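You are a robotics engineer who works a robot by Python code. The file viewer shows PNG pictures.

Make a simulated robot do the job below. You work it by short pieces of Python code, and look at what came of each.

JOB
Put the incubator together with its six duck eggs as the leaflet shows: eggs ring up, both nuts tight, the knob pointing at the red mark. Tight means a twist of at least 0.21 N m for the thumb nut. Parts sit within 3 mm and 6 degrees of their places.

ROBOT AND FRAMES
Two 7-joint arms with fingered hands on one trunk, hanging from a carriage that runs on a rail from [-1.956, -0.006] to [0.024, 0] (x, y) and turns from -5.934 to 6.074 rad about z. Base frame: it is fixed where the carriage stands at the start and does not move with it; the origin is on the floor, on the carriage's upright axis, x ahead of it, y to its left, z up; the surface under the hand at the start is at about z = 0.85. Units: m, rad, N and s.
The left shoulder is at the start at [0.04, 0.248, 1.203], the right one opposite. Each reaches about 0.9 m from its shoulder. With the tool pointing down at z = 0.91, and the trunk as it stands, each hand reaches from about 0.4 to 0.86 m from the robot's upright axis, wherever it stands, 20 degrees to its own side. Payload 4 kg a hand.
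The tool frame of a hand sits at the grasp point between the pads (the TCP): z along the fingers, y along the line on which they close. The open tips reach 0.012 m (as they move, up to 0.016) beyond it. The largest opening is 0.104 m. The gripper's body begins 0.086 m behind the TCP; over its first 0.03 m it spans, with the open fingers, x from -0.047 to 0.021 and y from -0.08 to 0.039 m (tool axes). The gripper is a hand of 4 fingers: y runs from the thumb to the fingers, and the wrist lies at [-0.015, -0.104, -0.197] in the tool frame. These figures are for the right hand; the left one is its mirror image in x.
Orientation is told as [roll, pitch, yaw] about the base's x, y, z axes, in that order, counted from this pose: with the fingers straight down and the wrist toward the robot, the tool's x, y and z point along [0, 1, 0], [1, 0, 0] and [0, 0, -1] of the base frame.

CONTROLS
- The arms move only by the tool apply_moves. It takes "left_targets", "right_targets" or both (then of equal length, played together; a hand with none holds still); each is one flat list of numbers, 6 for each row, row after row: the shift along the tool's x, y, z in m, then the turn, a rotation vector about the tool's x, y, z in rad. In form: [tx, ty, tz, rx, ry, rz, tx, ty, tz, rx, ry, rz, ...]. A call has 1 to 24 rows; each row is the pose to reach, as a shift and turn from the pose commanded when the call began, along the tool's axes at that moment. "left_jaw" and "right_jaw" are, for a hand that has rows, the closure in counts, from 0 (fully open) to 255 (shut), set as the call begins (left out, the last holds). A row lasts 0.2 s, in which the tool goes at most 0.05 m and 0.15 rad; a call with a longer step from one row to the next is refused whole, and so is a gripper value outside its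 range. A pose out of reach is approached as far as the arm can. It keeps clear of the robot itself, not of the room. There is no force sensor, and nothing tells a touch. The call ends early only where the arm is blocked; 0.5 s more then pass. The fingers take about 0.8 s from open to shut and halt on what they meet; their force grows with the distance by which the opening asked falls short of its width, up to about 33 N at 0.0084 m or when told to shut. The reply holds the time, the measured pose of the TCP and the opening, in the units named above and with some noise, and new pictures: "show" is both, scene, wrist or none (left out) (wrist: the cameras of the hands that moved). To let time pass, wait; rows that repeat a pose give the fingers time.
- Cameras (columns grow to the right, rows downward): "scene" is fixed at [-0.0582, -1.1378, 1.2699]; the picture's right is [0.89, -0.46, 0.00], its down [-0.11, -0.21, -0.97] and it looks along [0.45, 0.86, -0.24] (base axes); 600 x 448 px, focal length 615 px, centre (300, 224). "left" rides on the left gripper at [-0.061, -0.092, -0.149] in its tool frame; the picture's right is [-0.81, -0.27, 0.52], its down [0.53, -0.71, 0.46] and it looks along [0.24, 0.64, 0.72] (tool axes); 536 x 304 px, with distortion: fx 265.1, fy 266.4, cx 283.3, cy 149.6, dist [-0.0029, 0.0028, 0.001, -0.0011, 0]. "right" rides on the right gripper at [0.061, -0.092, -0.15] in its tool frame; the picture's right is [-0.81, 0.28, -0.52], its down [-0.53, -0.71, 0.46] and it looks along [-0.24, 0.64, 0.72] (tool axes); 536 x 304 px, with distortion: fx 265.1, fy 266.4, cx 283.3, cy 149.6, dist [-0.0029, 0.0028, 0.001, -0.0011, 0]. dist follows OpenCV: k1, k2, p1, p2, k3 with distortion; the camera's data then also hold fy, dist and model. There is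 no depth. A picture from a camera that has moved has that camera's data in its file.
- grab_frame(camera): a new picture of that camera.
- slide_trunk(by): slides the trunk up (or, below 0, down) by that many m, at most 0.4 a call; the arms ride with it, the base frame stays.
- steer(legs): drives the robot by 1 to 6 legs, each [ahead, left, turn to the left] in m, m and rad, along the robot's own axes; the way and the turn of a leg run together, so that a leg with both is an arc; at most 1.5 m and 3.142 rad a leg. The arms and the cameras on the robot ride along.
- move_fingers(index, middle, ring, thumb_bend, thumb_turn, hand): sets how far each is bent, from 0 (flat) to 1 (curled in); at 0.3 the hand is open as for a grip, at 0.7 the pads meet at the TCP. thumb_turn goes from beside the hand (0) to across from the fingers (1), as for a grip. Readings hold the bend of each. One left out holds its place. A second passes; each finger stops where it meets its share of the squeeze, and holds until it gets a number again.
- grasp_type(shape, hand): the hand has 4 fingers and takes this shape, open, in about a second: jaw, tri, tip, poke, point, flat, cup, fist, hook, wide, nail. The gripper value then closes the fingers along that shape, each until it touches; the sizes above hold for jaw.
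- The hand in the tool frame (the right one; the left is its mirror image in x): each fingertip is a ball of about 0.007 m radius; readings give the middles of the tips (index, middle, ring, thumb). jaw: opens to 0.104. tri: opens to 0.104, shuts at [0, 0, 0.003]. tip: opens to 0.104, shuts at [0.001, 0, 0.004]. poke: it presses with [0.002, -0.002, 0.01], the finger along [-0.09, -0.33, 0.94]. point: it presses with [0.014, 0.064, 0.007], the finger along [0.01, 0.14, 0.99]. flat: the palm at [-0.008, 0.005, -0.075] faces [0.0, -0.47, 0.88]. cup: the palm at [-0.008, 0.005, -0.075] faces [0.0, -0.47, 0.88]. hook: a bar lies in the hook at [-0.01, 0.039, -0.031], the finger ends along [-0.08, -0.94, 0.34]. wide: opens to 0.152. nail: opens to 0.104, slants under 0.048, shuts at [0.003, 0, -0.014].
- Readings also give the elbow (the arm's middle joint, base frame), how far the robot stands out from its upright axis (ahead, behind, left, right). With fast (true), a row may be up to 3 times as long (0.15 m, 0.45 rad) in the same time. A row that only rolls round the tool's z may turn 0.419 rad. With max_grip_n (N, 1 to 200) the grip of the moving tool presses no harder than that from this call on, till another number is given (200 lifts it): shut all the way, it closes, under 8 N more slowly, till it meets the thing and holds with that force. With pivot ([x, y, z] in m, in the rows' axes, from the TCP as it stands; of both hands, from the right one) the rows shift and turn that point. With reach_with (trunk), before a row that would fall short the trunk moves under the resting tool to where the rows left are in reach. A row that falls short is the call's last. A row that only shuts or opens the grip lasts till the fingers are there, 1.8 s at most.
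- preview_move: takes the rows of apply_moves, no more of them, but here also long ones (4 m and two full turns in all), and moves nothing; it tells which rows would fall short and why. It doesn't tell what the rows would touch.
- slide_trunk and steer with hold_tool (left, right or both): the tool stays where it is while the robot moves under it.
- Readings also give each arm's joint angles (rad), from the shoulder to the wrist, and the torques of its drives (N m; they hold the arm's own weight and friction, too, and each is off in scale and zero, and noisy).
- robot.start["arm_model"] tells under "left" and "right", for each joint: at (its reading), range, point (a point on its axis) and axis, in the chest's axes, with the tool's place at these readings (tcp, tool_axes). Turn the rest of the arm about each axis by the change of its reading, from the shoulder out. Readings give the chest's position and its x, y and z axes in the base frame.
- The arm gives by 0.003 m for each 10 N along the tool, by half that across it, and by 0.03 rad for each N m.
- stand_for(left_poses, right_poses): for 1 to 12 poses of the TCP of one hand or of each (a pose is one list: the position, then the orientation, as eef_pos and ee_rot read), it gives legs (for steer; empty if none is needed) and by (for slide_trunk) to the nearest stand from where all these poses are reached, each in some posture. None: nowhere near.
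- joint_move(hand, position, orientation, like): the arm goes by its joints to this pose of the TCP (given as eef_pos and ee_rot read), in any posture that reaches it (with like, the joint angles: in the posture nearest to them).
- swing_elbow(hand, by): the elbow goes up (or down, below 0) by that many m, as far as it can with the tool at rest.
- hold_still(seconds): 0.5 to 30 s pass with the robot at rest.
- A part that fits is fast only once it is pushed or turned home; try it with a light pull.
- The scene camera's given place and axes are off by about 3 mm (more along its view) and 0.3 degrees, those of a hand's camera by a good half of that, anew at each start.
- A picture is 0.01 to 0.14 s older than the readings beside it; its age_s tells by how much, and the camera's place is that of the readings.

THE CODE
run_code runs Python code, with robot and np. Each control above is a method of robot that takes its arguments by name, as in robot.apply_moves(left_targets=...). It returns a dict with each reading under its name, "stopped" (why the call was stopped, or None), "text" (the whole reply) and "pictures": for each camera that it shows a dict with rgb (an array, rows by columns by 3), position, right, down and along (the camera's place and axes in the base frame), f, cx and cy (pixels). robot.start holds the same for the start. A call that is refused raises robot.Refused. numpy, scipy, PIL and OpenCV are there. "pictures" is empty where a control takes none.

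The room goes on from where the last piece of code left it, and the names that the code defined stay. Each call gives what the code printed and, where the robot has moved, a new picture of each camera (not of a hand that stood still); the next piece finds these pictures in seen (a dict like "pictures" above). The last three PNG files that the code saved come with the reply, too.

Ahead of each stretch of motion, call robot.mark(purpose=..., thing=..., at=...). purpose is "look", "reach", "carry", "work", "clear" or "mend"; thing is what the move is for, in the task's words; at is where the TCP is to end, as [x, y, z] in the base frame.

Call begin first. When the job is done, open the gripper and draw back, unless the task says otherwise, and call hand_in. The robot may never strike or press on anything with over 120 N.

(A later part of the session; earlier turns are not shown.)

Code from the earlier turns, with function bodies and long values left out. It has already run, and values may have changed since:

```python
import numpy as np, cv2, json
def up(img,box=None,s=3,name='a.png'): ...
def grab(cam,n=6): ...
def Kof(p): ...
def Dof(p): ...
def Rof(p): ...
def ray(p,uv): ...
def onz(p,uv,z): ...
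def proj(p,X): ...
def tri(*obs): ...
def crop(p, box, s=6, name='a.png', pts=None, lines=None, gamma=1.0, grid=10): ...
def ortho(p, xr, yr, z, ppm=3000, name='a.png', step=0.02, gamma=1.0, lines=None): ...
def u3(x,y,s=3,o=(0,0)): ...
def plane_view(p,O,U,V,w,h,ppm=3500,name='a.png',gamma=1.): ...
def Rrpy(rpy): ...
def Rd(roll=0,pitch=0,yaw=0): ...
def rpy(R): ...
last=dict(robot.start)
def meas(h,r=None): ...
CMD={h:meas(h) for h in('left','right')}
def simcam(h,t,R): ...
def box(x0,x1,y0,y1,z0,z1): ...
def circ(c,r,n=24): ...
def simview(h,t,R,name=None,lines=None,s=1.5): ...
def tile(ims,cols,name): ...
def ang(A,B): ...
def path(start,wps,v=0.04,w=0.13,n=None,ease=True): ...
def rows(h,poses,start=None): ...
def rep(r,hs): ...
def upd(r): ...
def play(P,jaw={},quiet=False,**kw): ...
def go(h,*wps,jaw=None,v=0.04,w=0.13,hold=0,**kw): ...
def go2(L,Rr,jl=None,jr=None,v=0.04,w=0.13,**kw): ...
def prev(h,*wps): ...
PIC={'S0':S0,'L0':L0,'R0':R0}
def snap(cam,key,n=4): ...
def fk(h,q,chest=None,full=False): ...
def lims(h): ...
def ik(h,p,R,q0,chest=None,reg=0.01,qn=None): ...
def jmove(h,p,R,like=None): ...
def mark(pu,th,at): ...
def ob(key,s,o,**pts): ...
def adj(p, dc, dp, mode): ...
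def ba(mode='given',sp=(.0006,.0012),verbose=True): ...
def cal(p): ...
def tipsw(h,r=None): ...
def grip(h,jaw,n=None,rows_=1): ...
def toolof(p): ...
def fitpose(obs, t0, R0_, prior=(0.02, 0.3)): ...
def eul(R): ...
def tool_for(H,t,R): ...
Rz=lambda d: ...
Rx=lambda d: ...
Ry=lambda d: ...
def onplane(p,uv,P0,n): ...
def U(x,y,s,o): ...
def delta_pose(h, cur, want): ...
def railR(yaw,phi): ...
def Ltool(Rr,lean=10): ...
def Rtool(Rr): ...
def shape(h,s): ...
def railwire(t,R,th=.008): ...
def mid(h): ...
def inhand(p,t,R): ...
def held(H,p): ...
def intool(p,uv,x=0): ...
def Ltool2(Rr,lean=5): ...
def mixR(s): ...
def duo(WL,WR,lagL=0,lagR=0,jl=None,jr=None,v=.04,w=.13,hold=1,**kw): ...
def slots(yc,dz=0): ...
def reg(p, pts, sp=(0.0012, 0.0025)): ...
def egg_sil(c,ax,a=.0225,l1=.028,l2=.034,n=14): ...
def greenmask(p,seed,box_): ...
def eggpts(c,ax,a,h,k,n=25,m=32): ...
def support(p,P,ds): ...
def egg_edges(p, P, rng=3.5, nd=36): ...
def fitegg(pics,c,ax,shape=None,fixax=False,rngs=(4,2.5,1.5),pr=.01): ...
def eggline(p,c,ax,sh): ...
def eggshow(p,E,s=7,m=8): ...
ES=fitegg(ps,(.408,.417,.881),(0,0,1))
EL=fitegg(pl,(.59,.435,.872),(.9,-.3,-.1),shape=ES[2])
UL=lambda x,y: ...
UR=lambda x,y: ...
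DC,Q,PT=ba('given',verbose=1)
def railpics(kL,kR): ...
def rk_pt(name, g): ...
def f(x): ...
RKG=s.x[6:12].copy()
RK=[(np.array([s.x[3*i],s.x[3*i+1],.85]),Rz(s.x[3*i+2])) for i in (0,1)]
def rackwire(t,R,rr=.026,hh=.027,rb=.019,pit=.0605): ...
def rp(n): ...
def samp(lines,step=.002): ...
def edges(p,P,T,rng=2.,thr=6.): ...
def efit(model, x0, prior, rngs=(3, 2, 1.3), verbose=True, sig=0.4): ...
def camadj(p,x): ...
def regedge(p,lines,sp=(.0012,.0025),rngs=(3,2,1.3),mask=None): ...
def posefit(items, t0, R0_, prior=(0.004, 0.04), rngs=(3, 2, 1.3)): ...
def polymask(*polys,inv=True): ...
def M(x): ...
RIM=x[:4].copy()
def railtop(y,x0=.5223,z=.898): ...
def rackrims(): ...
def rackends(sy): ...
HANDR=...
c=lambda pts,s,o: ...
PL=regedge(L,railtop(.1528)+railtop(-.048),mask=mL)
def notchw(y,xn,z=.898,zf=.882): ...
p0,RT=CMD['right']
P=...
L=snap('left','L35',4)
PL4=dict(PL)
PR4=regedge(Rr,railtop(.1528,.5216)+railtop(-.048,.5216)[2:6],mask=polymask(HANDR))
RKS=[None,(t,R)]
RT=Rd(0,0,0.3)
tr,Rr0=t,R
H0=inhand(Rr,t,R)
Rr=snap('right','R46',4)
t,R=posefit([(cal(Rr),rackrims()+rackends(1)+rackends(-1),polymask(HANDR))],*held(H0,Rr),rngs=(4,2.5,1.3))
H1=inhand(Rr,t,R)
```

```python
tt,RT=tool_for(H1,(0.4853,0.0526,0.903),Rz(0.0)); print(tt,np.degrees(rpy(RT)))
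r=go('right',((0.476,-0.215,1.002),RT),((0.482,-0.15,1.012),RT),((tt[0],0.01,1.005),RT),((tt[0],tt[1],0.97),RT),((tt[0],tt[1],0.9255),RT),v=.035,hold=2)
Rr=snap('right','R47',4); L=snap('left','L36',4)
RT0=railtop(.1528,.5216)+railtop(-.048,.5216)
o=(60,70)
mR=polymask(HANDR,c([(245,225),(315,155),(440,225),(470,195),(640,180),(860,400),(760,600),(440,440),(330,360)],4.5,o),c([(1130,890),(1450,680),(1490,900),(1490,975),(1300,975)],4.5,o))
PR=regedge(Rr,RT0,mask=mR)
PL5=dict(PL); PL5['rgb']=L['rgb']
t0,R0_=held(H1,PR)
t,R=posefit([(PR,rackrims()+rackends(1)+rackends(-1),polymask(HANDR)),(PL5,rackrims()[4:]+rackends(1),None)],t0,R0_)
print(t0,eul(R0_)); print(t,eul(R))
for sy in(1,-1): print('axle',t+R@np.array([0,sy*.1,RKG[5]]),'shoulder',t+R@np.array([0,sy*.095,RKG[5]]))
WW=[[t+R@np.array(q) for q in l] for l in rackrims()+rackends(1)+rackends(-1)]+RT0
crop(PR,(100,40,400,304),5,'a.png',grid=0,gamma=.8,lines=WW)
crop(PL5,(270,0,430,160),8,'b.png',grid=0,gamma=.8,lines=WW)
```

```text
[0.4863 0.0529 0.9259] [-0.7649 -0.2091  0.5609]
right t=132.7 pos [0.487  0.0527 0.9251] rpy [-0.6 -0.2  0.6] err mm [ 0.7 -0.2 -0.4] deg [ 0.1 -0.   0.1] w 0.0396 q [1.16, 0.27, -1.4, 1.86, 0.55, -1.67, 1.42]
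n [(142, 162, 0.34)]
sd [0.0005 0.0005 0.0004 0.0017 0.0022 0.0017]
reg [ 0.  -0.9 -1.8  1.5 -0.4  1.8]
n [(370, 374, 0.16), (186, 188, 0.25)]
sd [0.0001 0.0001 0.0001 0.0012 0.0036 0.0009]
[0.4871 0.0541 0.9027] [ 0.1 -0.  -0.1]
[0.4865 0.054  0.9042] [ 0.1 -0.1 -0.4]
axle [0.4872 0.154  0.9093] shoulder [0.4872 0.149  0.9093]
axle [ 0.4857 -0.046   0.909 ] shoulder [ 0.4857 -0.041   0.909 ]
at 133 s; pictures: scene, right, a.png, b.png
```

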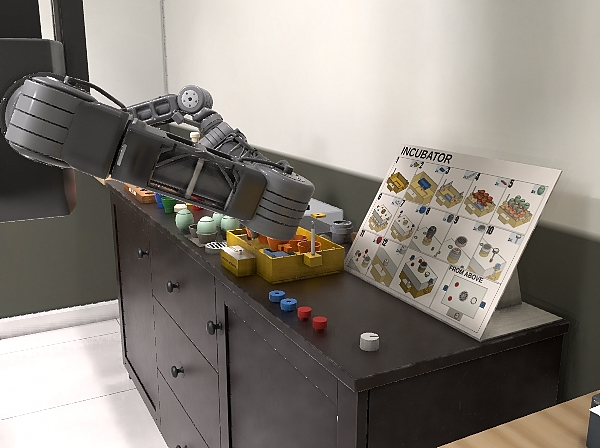

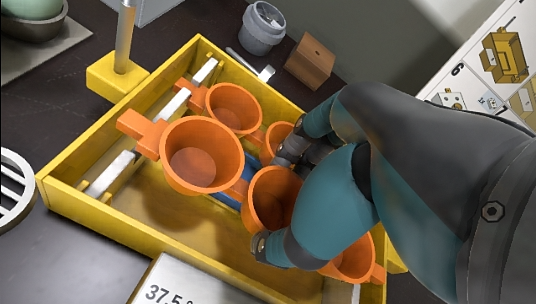

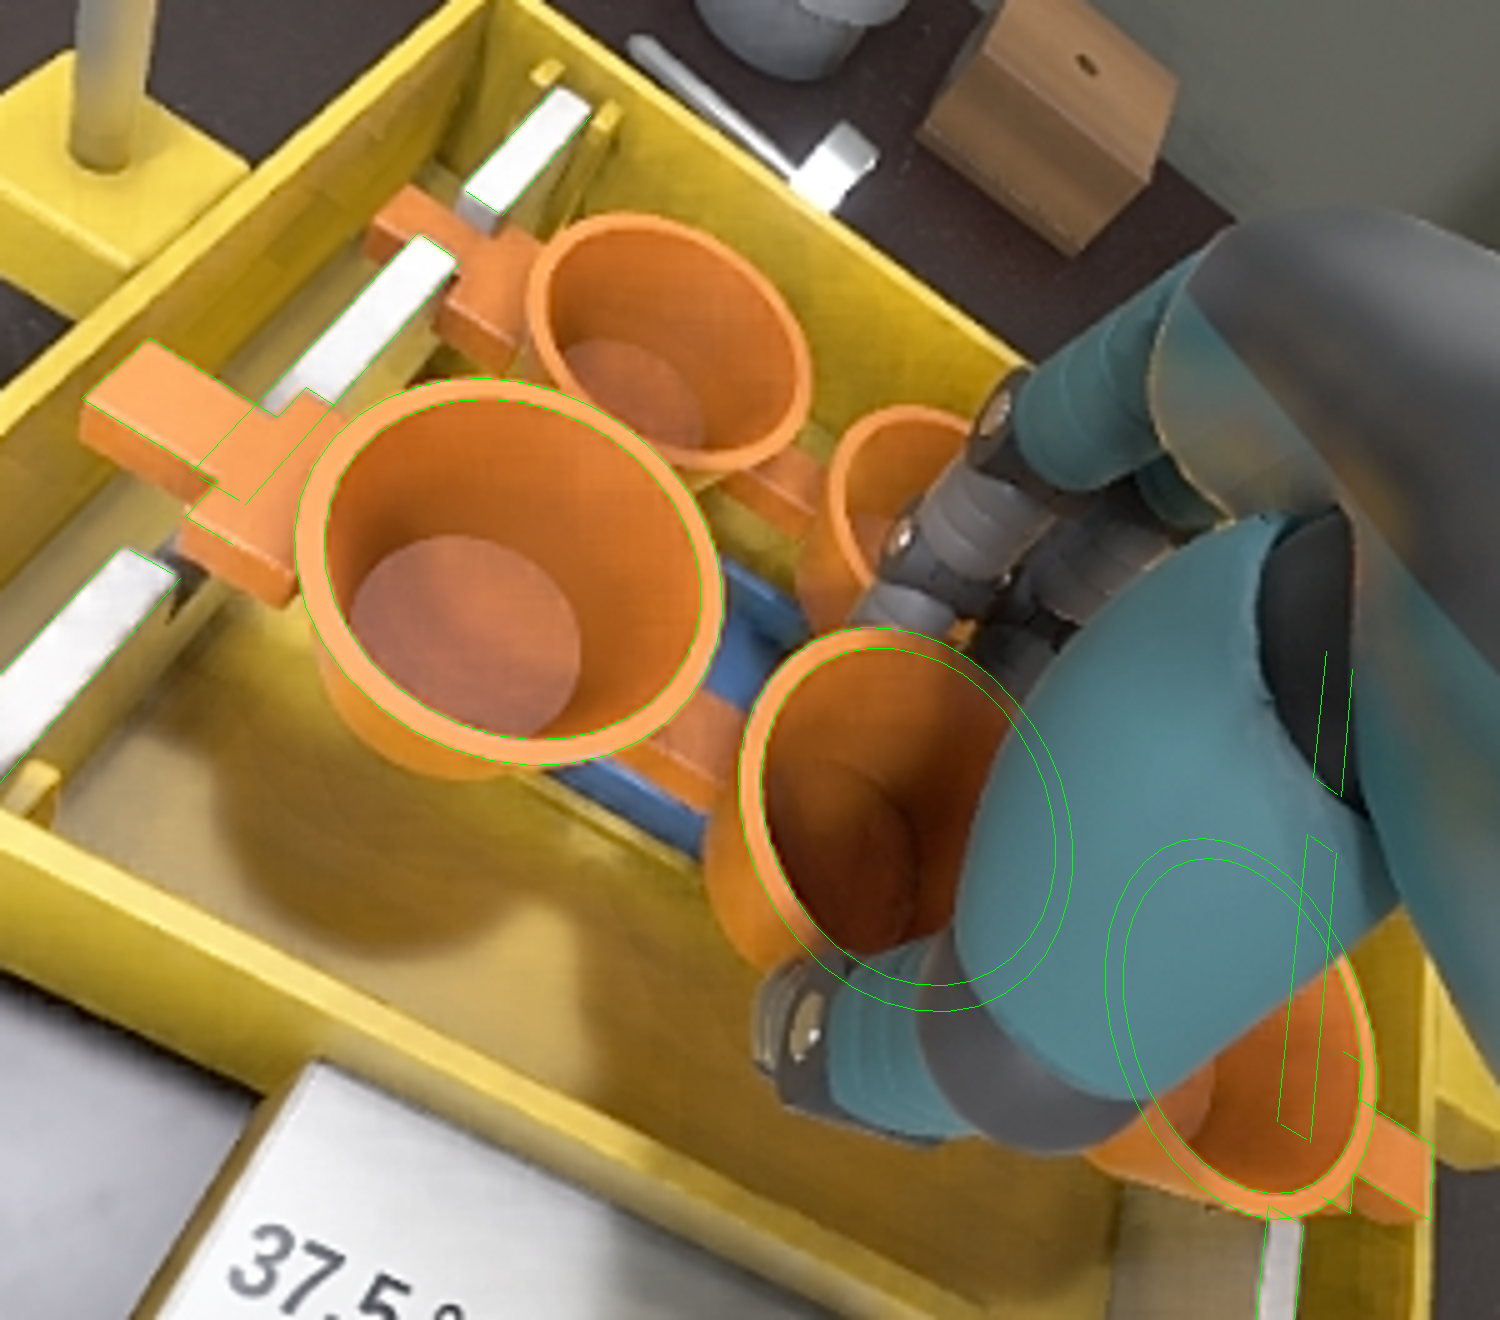

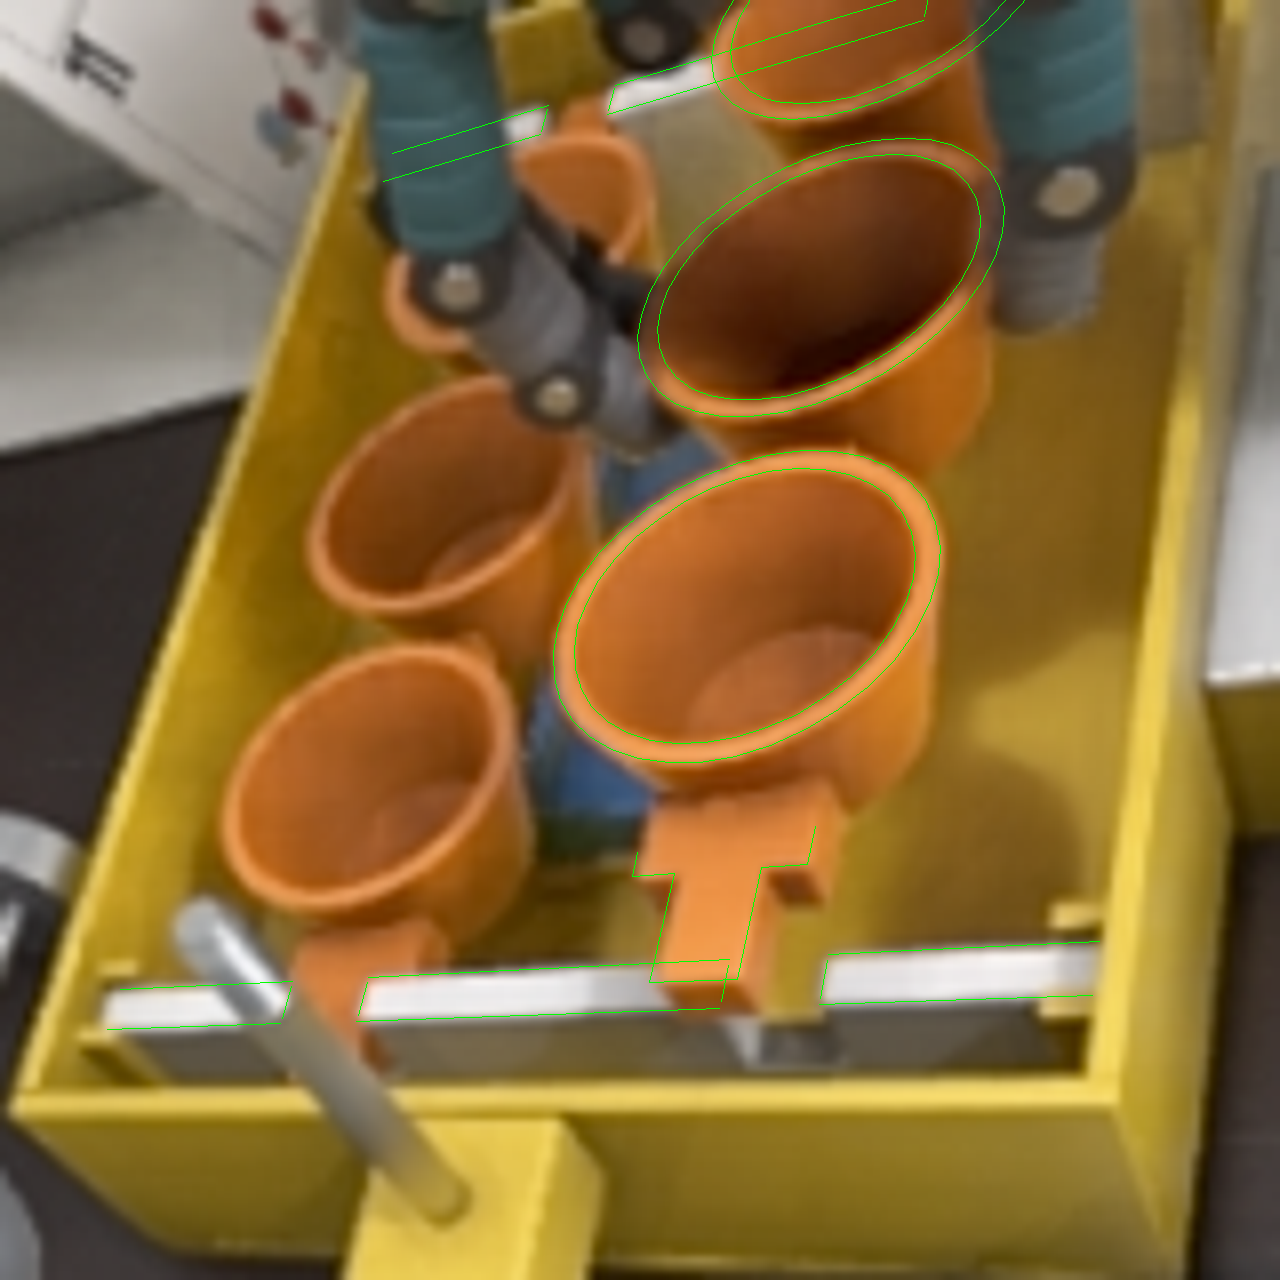

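```python
H1=inhand(PR,t,R)
def rackcheck(kR,kL):
    global PR,PL5,t,R
    Rr=snap('right',kR,4); L=snap('left',kL,4)
    PR=regedge(Rr,RT0,mask=mR)
    PL5=dict(PL); PL5['rgb']=L['rgb']
    t0,R0_=held(H1,PR)
    t,R=posefit([(PR,rackrims()+rackends(1)+rackends(-1),polymask(HANDR)),(PL5,rackrims()[4:]+rackends(1),None)],t0,R0_)
    print(t0,eul(R0_)); print(t,eul(R))
    for sy in(1,-1): print('axle',t+R@np.array([0,sy*.1,RKG[5]]),'shoulder',t+R@np.array([0,sy*.095,RKG[5]]))
    WW=rackwire(t,R)[6:]+notchw(.1528,.4853)+notchw(-.048,.4853)
    tile([crop(PR,(105,95,175,165),9,None,grid=0,gamma=.9),crop(PR,(350,250,400,304),11,None,grid=0,gamma=.9),crop(PL5,(345,100,390,145),14,None,grid=0,gamma=.9),
      crop(PR,(105,95,175,165),9,None,grid=0,gamma=.9,lines=WW),crop(PR,(350,250,400,304),11,None,grid=0,gamma=.9,lines=WW),crop(PL5,(345,100,390,145),14,None,grid=0,gamma=.9,lines=WW)],3,'a.png')
p0,RT=CMD['right']
r=go('right',(p0+np.array([-0.0006,-0.0013,-0.008]),Rz(.25)@RT),v=.005,hold=2)
rackcheck('R48','L37')
```

```text
right t=133.8 pos [0.4861 0.0512 0.9176] rpy [-0.6 -0.2  0.6] err mm [ 0.4 -0.4  0.1] deg [ 0.1 -0.  -0.2] w 0.0396 q [1.14, 0.28, -1.41, 1.86, 0.53, -1.66, 1.42]
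n [(138, 157, 0.3)]
sd [0.0005 0.0006 0.0005 0.0018 0.0022 0.0018]
reg [ 1.1 -0.5 -1.1 -0.6  1.1  1.6]
n [(371, 374, 0.15), (187, 188, 0.22)]
sd [0.0001 0.0001 0.0001 0.0012 0.0036 0.0009]
[0.4855 0.0518 0.8957] [ 0.2 -0.2 -0.4]
[0.4855 0.0518 0.8957] [ 0.2 -0.2 -0.4]
axle [0.4863 0.1518 0.9011] shoulder [0.4862 0.1468 0.9011]
axle [ 0.4848 -0.0482  0.9003] shoulder [ 0.4848 -0.0432  0.9003]
at 134 s; pictures: scene, right, a.png
```

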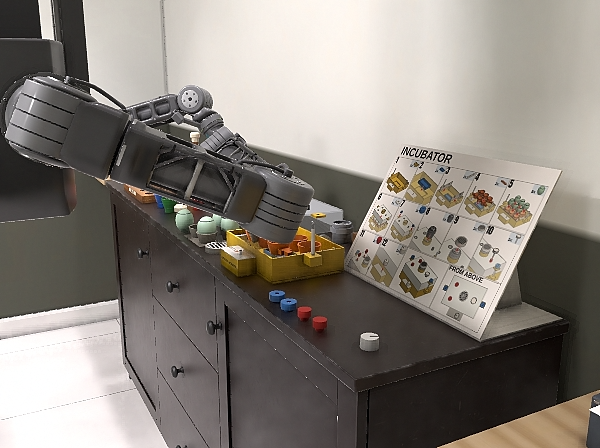

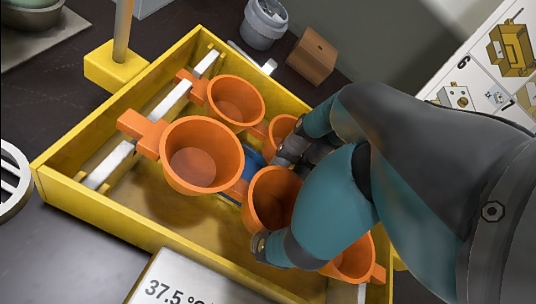

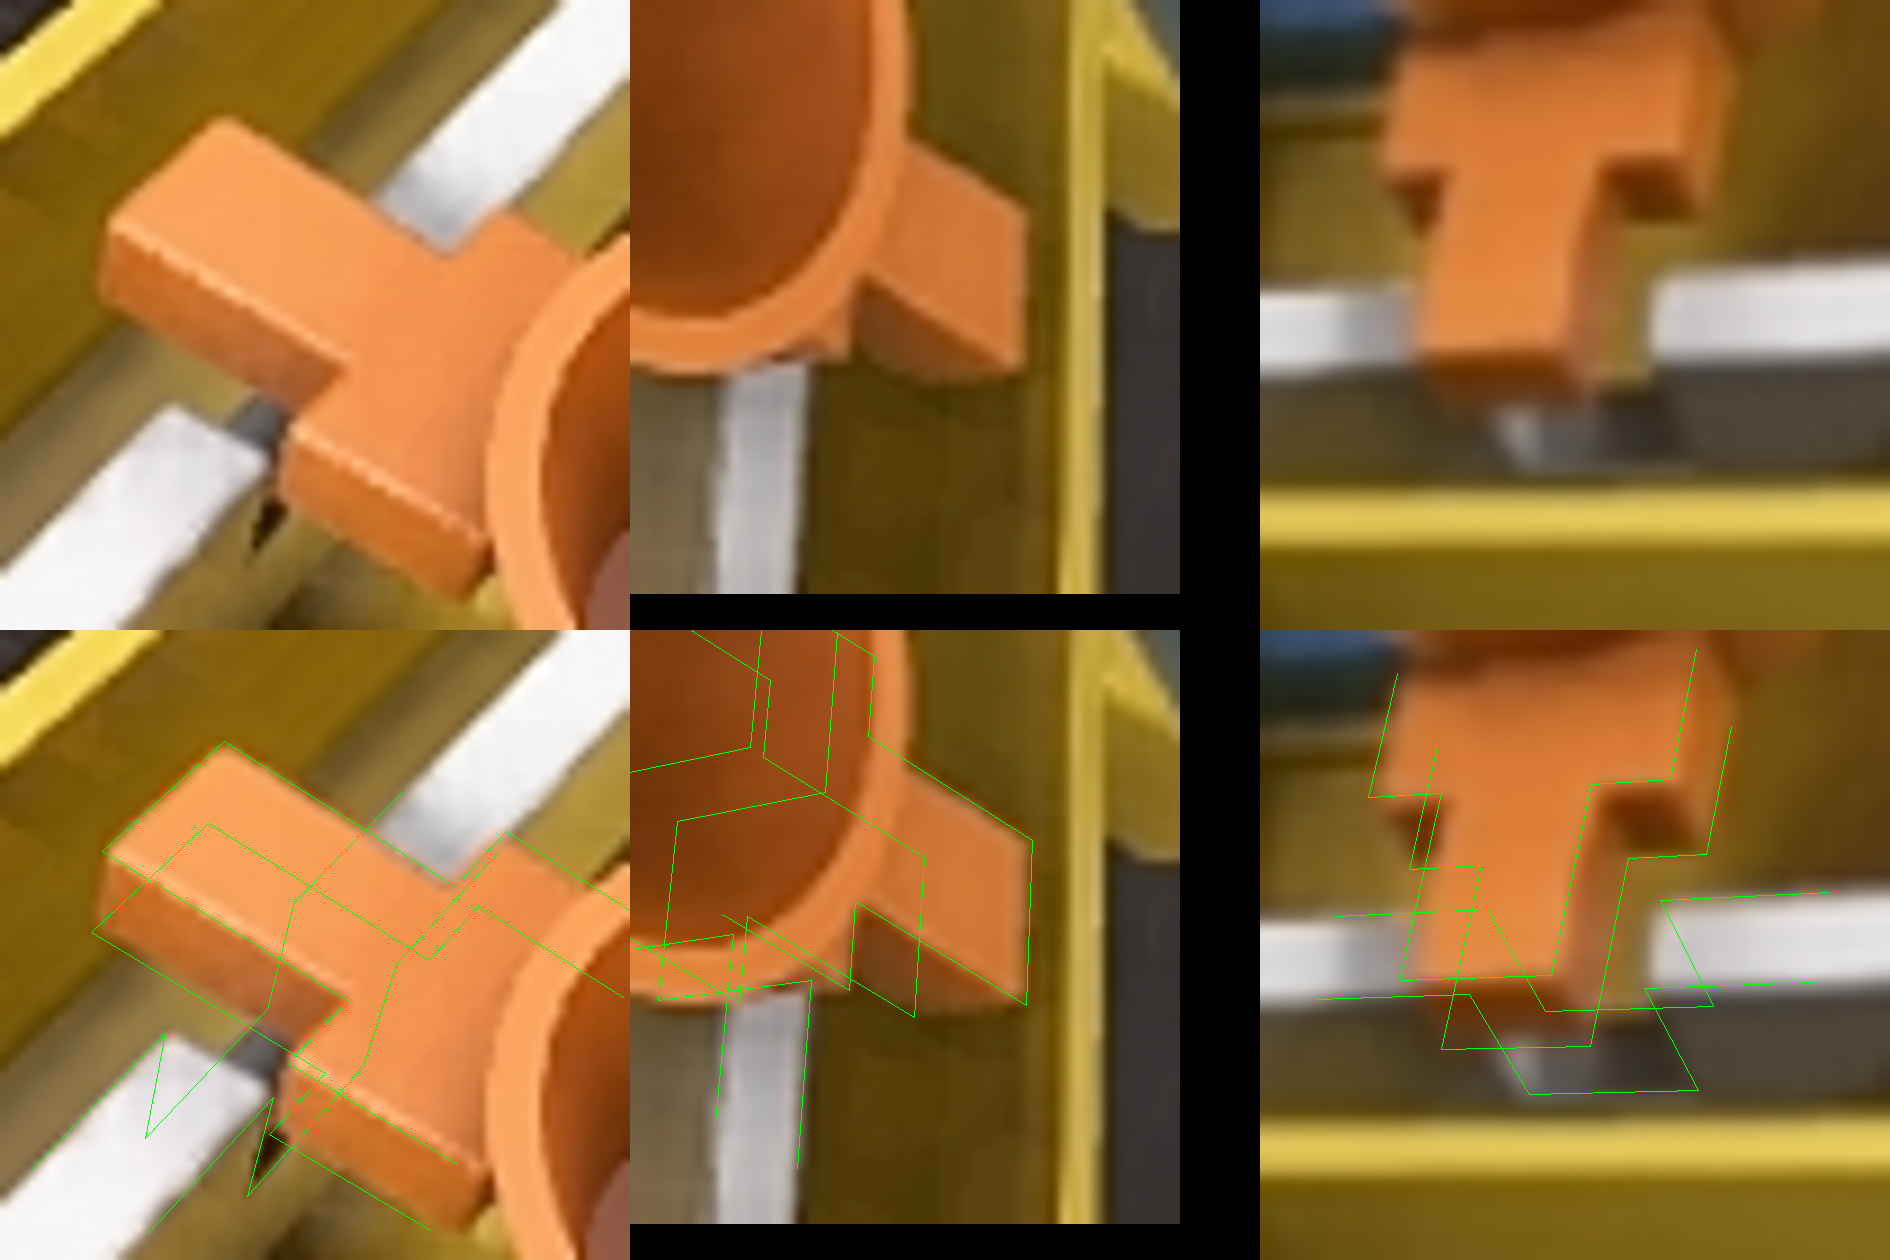

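```python
p0,RT=CMD['right']
RT=Rz(.25)@RT
r=go('right',(p0+np.array([-0.0001,0.0003,-0.001]),RT),(p0+np.array([-0.0002,0.0004,-0.012]),RT),v=.004,w=.004,hold=2)
rackcheck('R49','L38')
```

```text
right t=135.3 pos [0.4849 0.0521 0.9049] rpy [-0.7 -0.3  1.1] err mm [-0.6  0.1 -0.6] deg [ 0.1 -0.1  0.1] w 0.0396 q [1.12, 0.29, -1.42, 1.86, 0.51, -1.63, 1.42]
n [(149, 169, 0.35)]
sd [0.0005 0.0006 0.0005 0.0017 0.0022 0.0018]
reg [-0.1 -0.6 -1.8 -0.4 -0.4  1.4]
n [(373, 374, 0.13), (188, 188, 0.32)]
sd [0.0001 0.0001 0.0001 0.0012 0.0036 0.0009]
[0.4858 0.0519 0.8826] [ 0.1 -0.1  0.1]
[0.4857 0.052  0.8828] [ 0.4 -0.1  0.1]
axle [0.4855 0.152  0.8884] shoulder [0.4855 0.147  0.8884]
axle [ 0.4859 -0.048   0.8871] shoulder [ 0.4858 -0.043   0.8872]
at 135 s; pictures: scene, right, a.png
```

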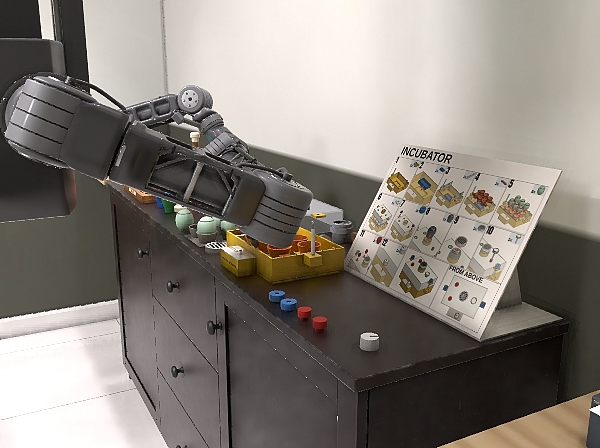

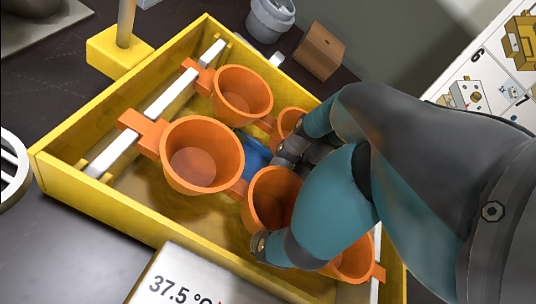

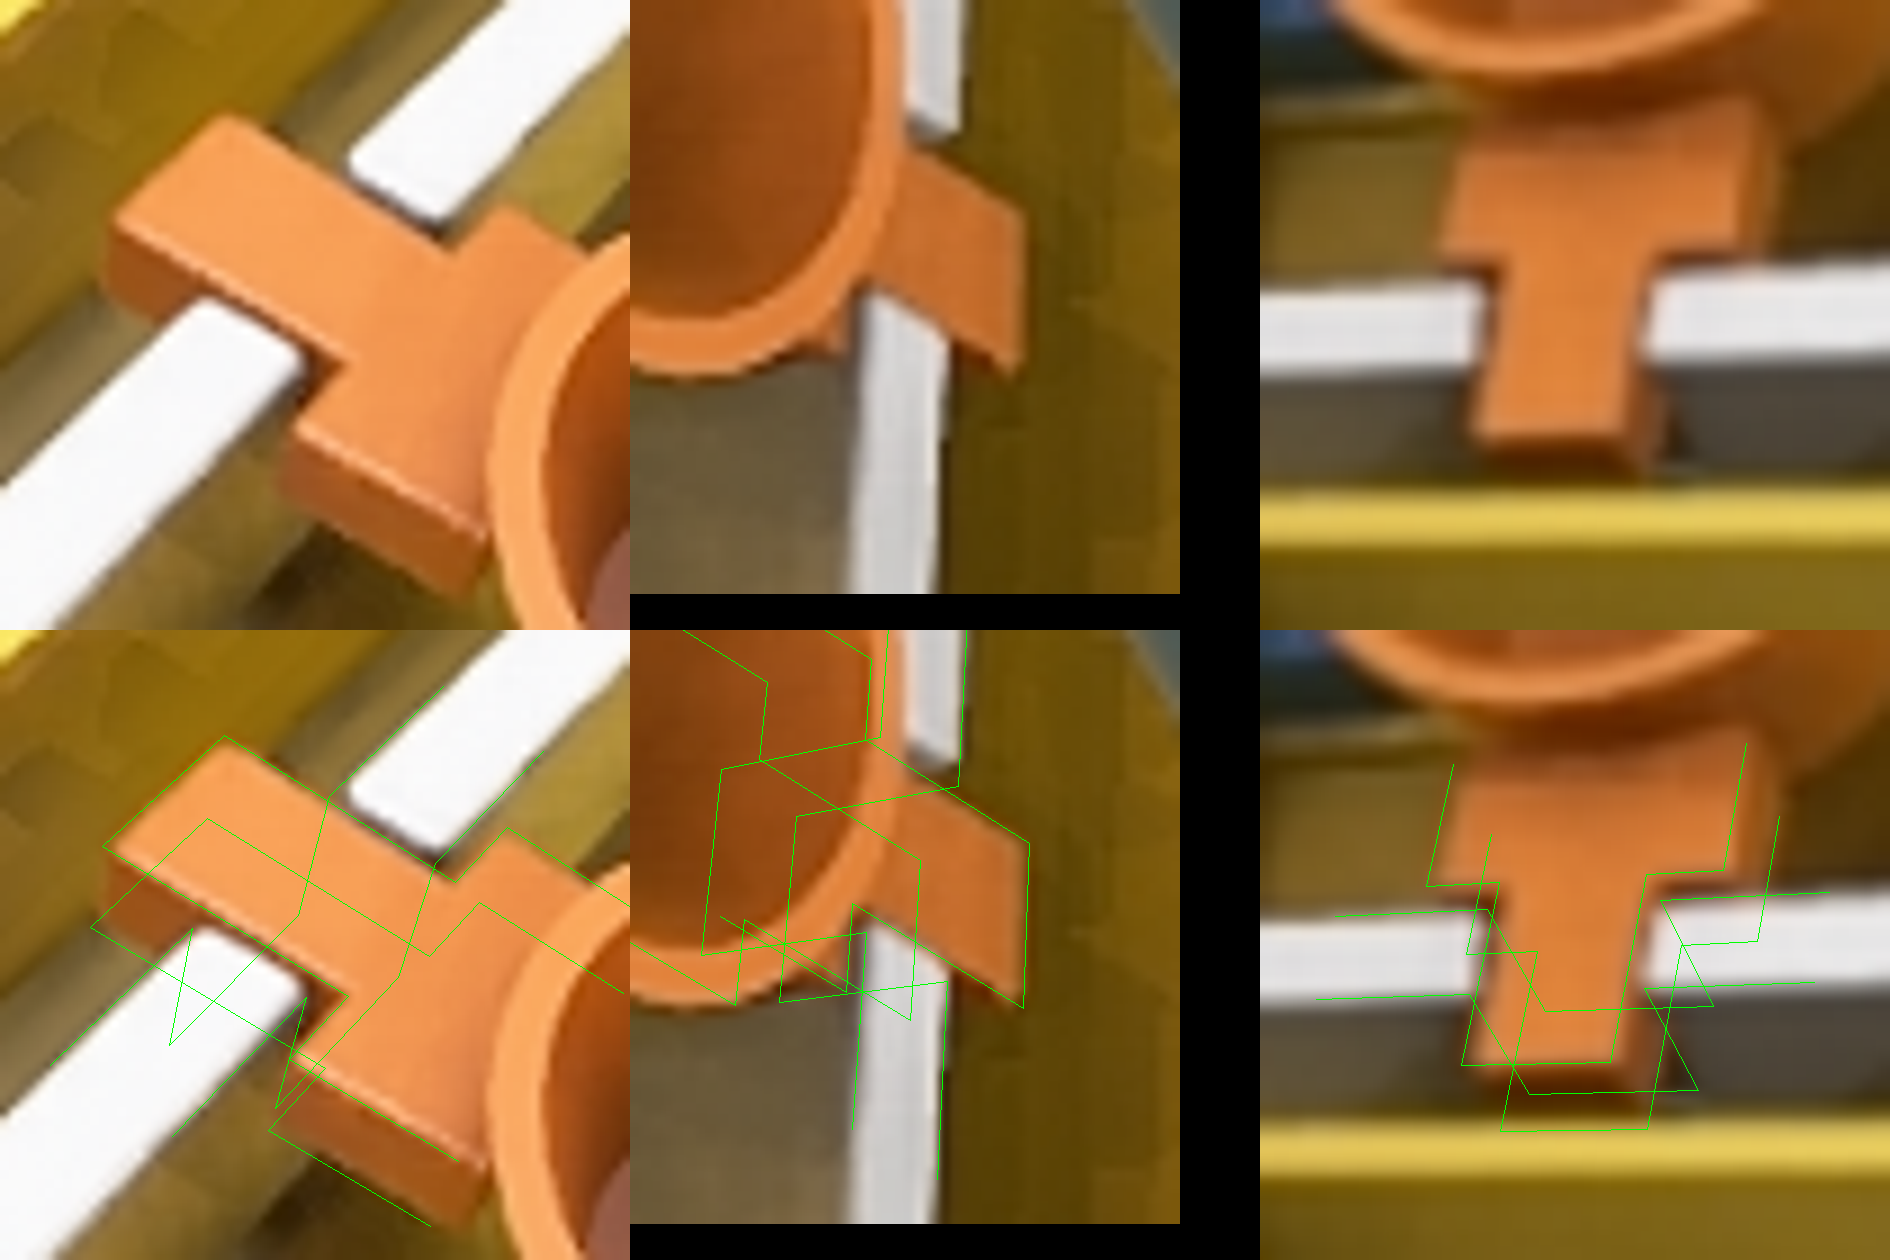

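```python
p0,RT=CMD['right']
mark('clear','near egg rack',[0.485,-0.15,1.02])
P=[(p0,RT),(p0+np.array([0,0,.001]),RT),(p0+np.array([0,0,.006]),RT)]
P+=path(P[-1],[(p0+np.array([0,0,.04]),RT),((0.48,0.0,1.0),Rd(0,0,15)),((0.485,-0.15,1.02),Rd(0,0,55))],v=.04)
P+=[P[-1]]*2
r=play({'right':P},{'right':122})
Rr=snap('right','R50',6); L=snap('left','L39',6)
PL5=dict(PL); PL5['rgb']=L['rgb']
RKS[0]=(np.array([.4855,.0524,.877]),np.eye(3))
W=rackwire(*RKS[0])+rackwire(*RKS[1])+RT0
crop(cal(Rr),(0,0,536,304),3,'a.png',grid=0,gamma=.8,lines=W)
crop(PL5,(270,0,430,160),8,'b.png',grid=0,gamma=.8,lines=W)
```

```text
right t=139.4 pos [ 0.4846 -0.1511  1.0204] rpy [ 0.4 -0.2 54.9] err mm [-0.4 -1.1  0.4] deg [ 0.4  0.2 -0.1] w 0.0548 q [1.14, 1.03, -1.05, 2.07, 1.44, -1.15, 0.02]
at 139 s; pictures: scene, right, a.png, b.png
```

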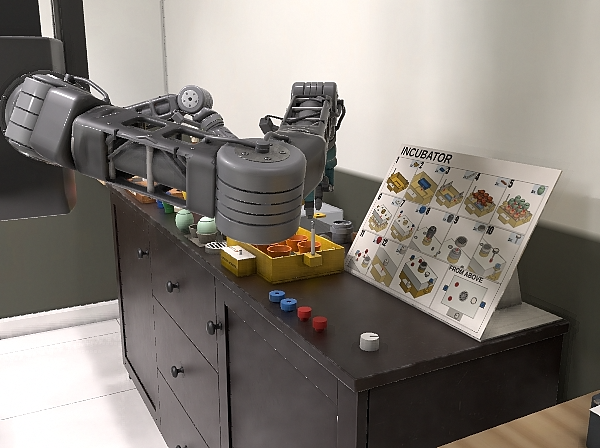

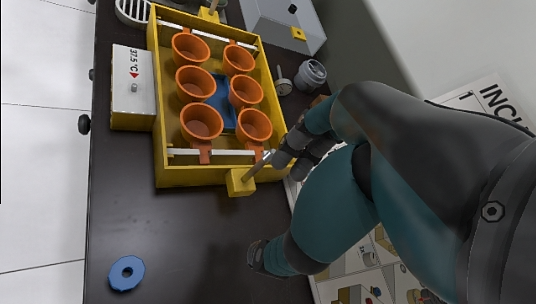

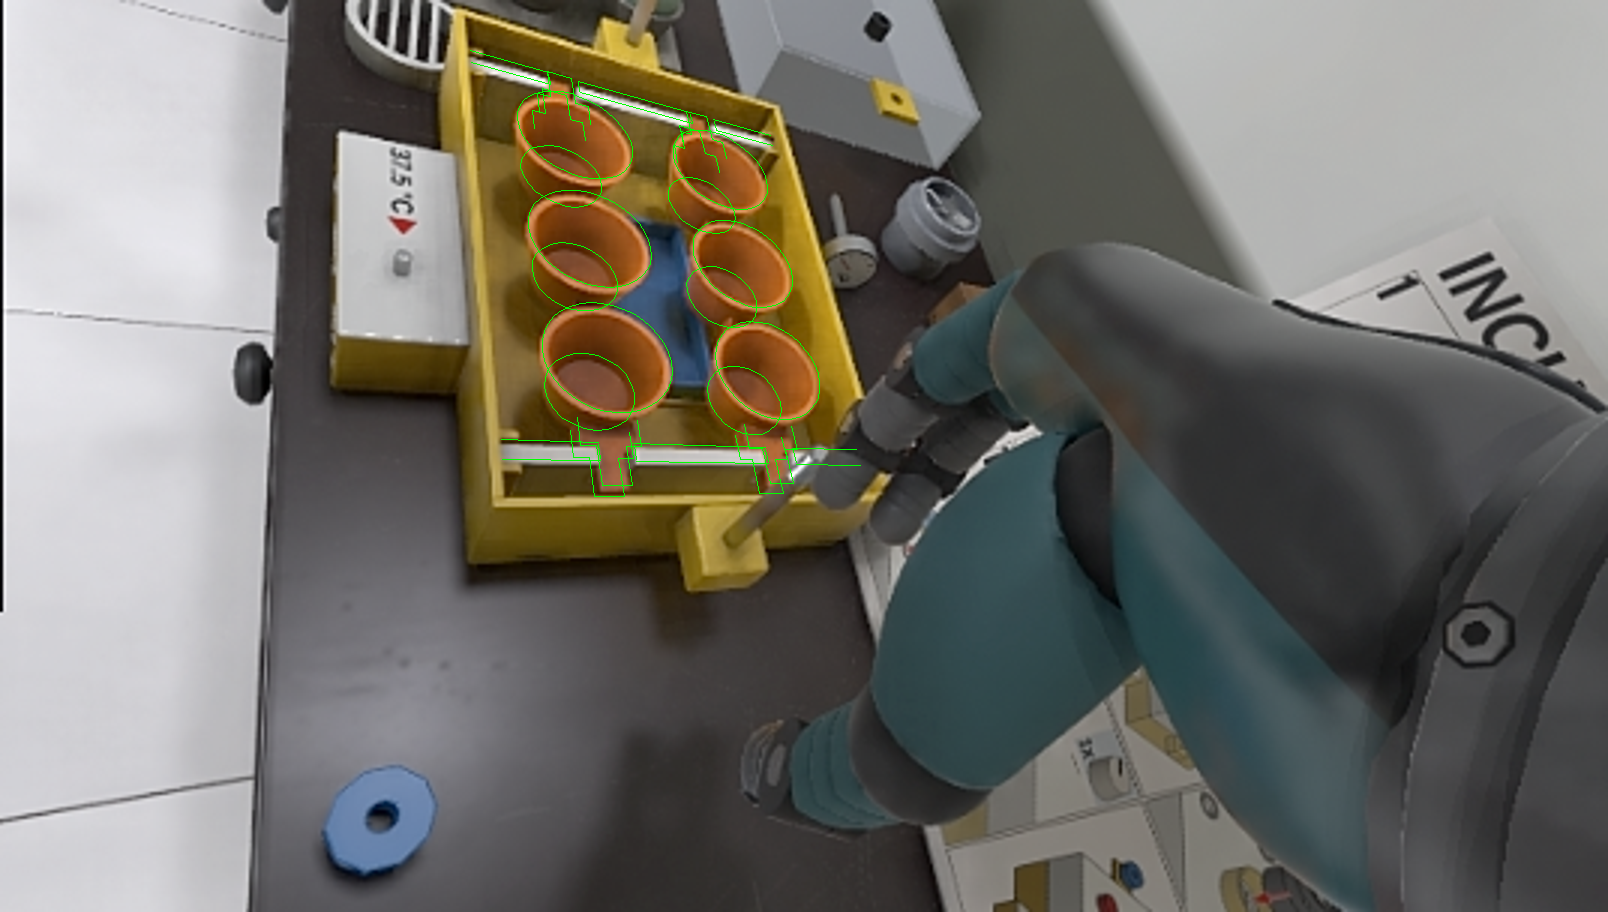

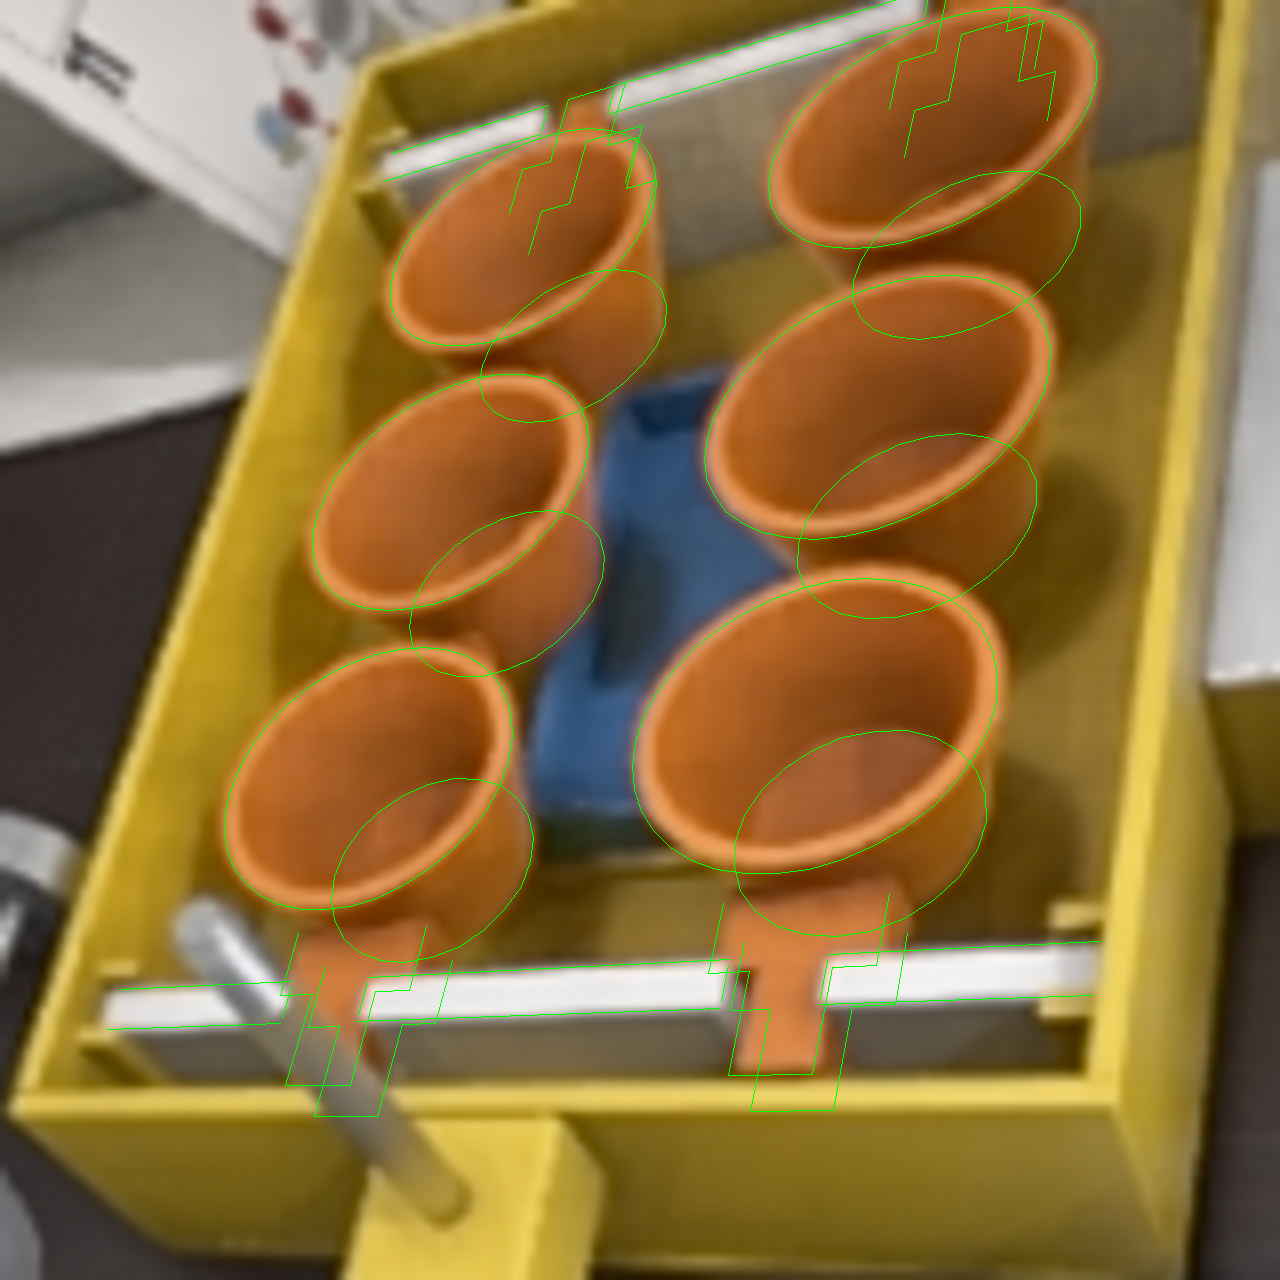

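```python
PRo=regedge(Rr,RT0,mask=polymask([(255,140),(300,125),(536,100),(536,304),(240,304),(270,175),(255,165)]))
for i in(0,1):
    RKS[i]=posefit([(PRo,rackrims(),None),(PL5,rackrims(),None)],*RKS[i]); print(RKS[i][0],eul(RKS[i][1]))
CUP={(i,k):RKS[i][0]+RKS[i][1]@np.array([0,k*.06,RIM[2]]) for i in(0,1) for k in(-1,0,1)}
print({k:v.round(4).tolist() for k,v in CUP.items()})
print(ES,EL)
for k,p in PIC.items():
    if k[0] in 'L':
        uv=proj(p,np.array([[0.428,0.288,0.89],[0.551,0.288,0.89],[0.49,0.349,0.89],[0.408,0.412,0.88],[0.59,0.432,0.872]]))
        ins=((uv[:,0]>0)&(uv[:,0]<536)&(uv[:,1]>0)&(uv[:,1]<304)).sum()
        if ins>=3: print(k,ins,np.round(p['position'],3),uv.round(0).tolist())
crop(PL5,(240,180,480,304),6.5,'a.png',grid=10)
crop(Q['L1'],(0,0,536,304),3,'b.png',grid=0)
crop(Q['L0'],(0,0,536,304),3,'c.png',grid=0)
```

```text
n [(274, 274, 0.17)]
sd [0.0006 0.0006 0.0007 0.0016 0.0017 0.0014]
reg [ 0.2 -0.6 -1.5  1.9  1.5  3.6]
n [(462, 462, 0.09), (432, 462, 0.11)]
sd [0.0001 0.0001 0.0001 0.0014 0.0043 0.0012]
[0.4853 0.0514 0.8768] [-0.  -0.3  0.1]
n [(462, 462, 0.1), (462, 462, 0.12)]
sd [0.0001 0.0001 0.0001 0.0015 0.0043 0.0016]
[0.5586 0.053  0.8769] [ 0.1 -0.2  0.1]
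{(0, -1): [0.4852, -0.0086, 0.9044], (0, 0): [0.4851, 0.0514, 0.9044], (0, 1): [0.4851, 0.1114, 0.9044], (1, -1): [0.5586, -0.007, 0.9043], (1, 0): [0.5585, 0.053, 0.9044], (1, 1): [0.5584, 0.113, 0.9045]}
(array([0.4088, 0.4133, 0.8807]), array([0.0125, 0.149 , 0.9888]), array([0.0233, 0.031 , 0.1234])) (array([0.5903, 0.4317, 0.8714]), array([ 0.8599, -0.3747,  0.1737]), array([0.0233, 0.031 , 0.1234]))
L1 4 [0.33  0.495 1.217] [[554.0, 105.0], [454.0, 60.0], [455.0, 113.0], [472.0, 197.0], [358.0, 122.0]]
L2 5 [0.41  0.611 1.042] [[287.0, 3.0], [221.0, 74.0], [261.0, 67.0], [347.0, 47.0], [226.0, 179.0]]
L3 3 [0.416 0.61  0.982] [[253.0, -43.0], [184.0, 45.0], [222.0, 29.0], [313.0, -8.0], [180.0, 160.0]]
L4 4 [0.417 0.609 1.014] [[275.0, -20.0], [207.0, 59.0], [247.0, 48.0], [338.0, 20.0], [209.0, 169.0]]
L18 5 [0.425 0.548 1.038] [[274.0, 50.0], [196.0, 126.0], [247.0, 122.0], [356.0, 106.0], [204.0, 264.0]]
L19 5 [0.419 0.577 1.017] [[249.0, 29.0], [175.0, 106.0], [221.0, 98.0], [319.0, 76.0], [177.0, 233.0]]
at 139 s; pictures: a.png, b.png, c.png
```

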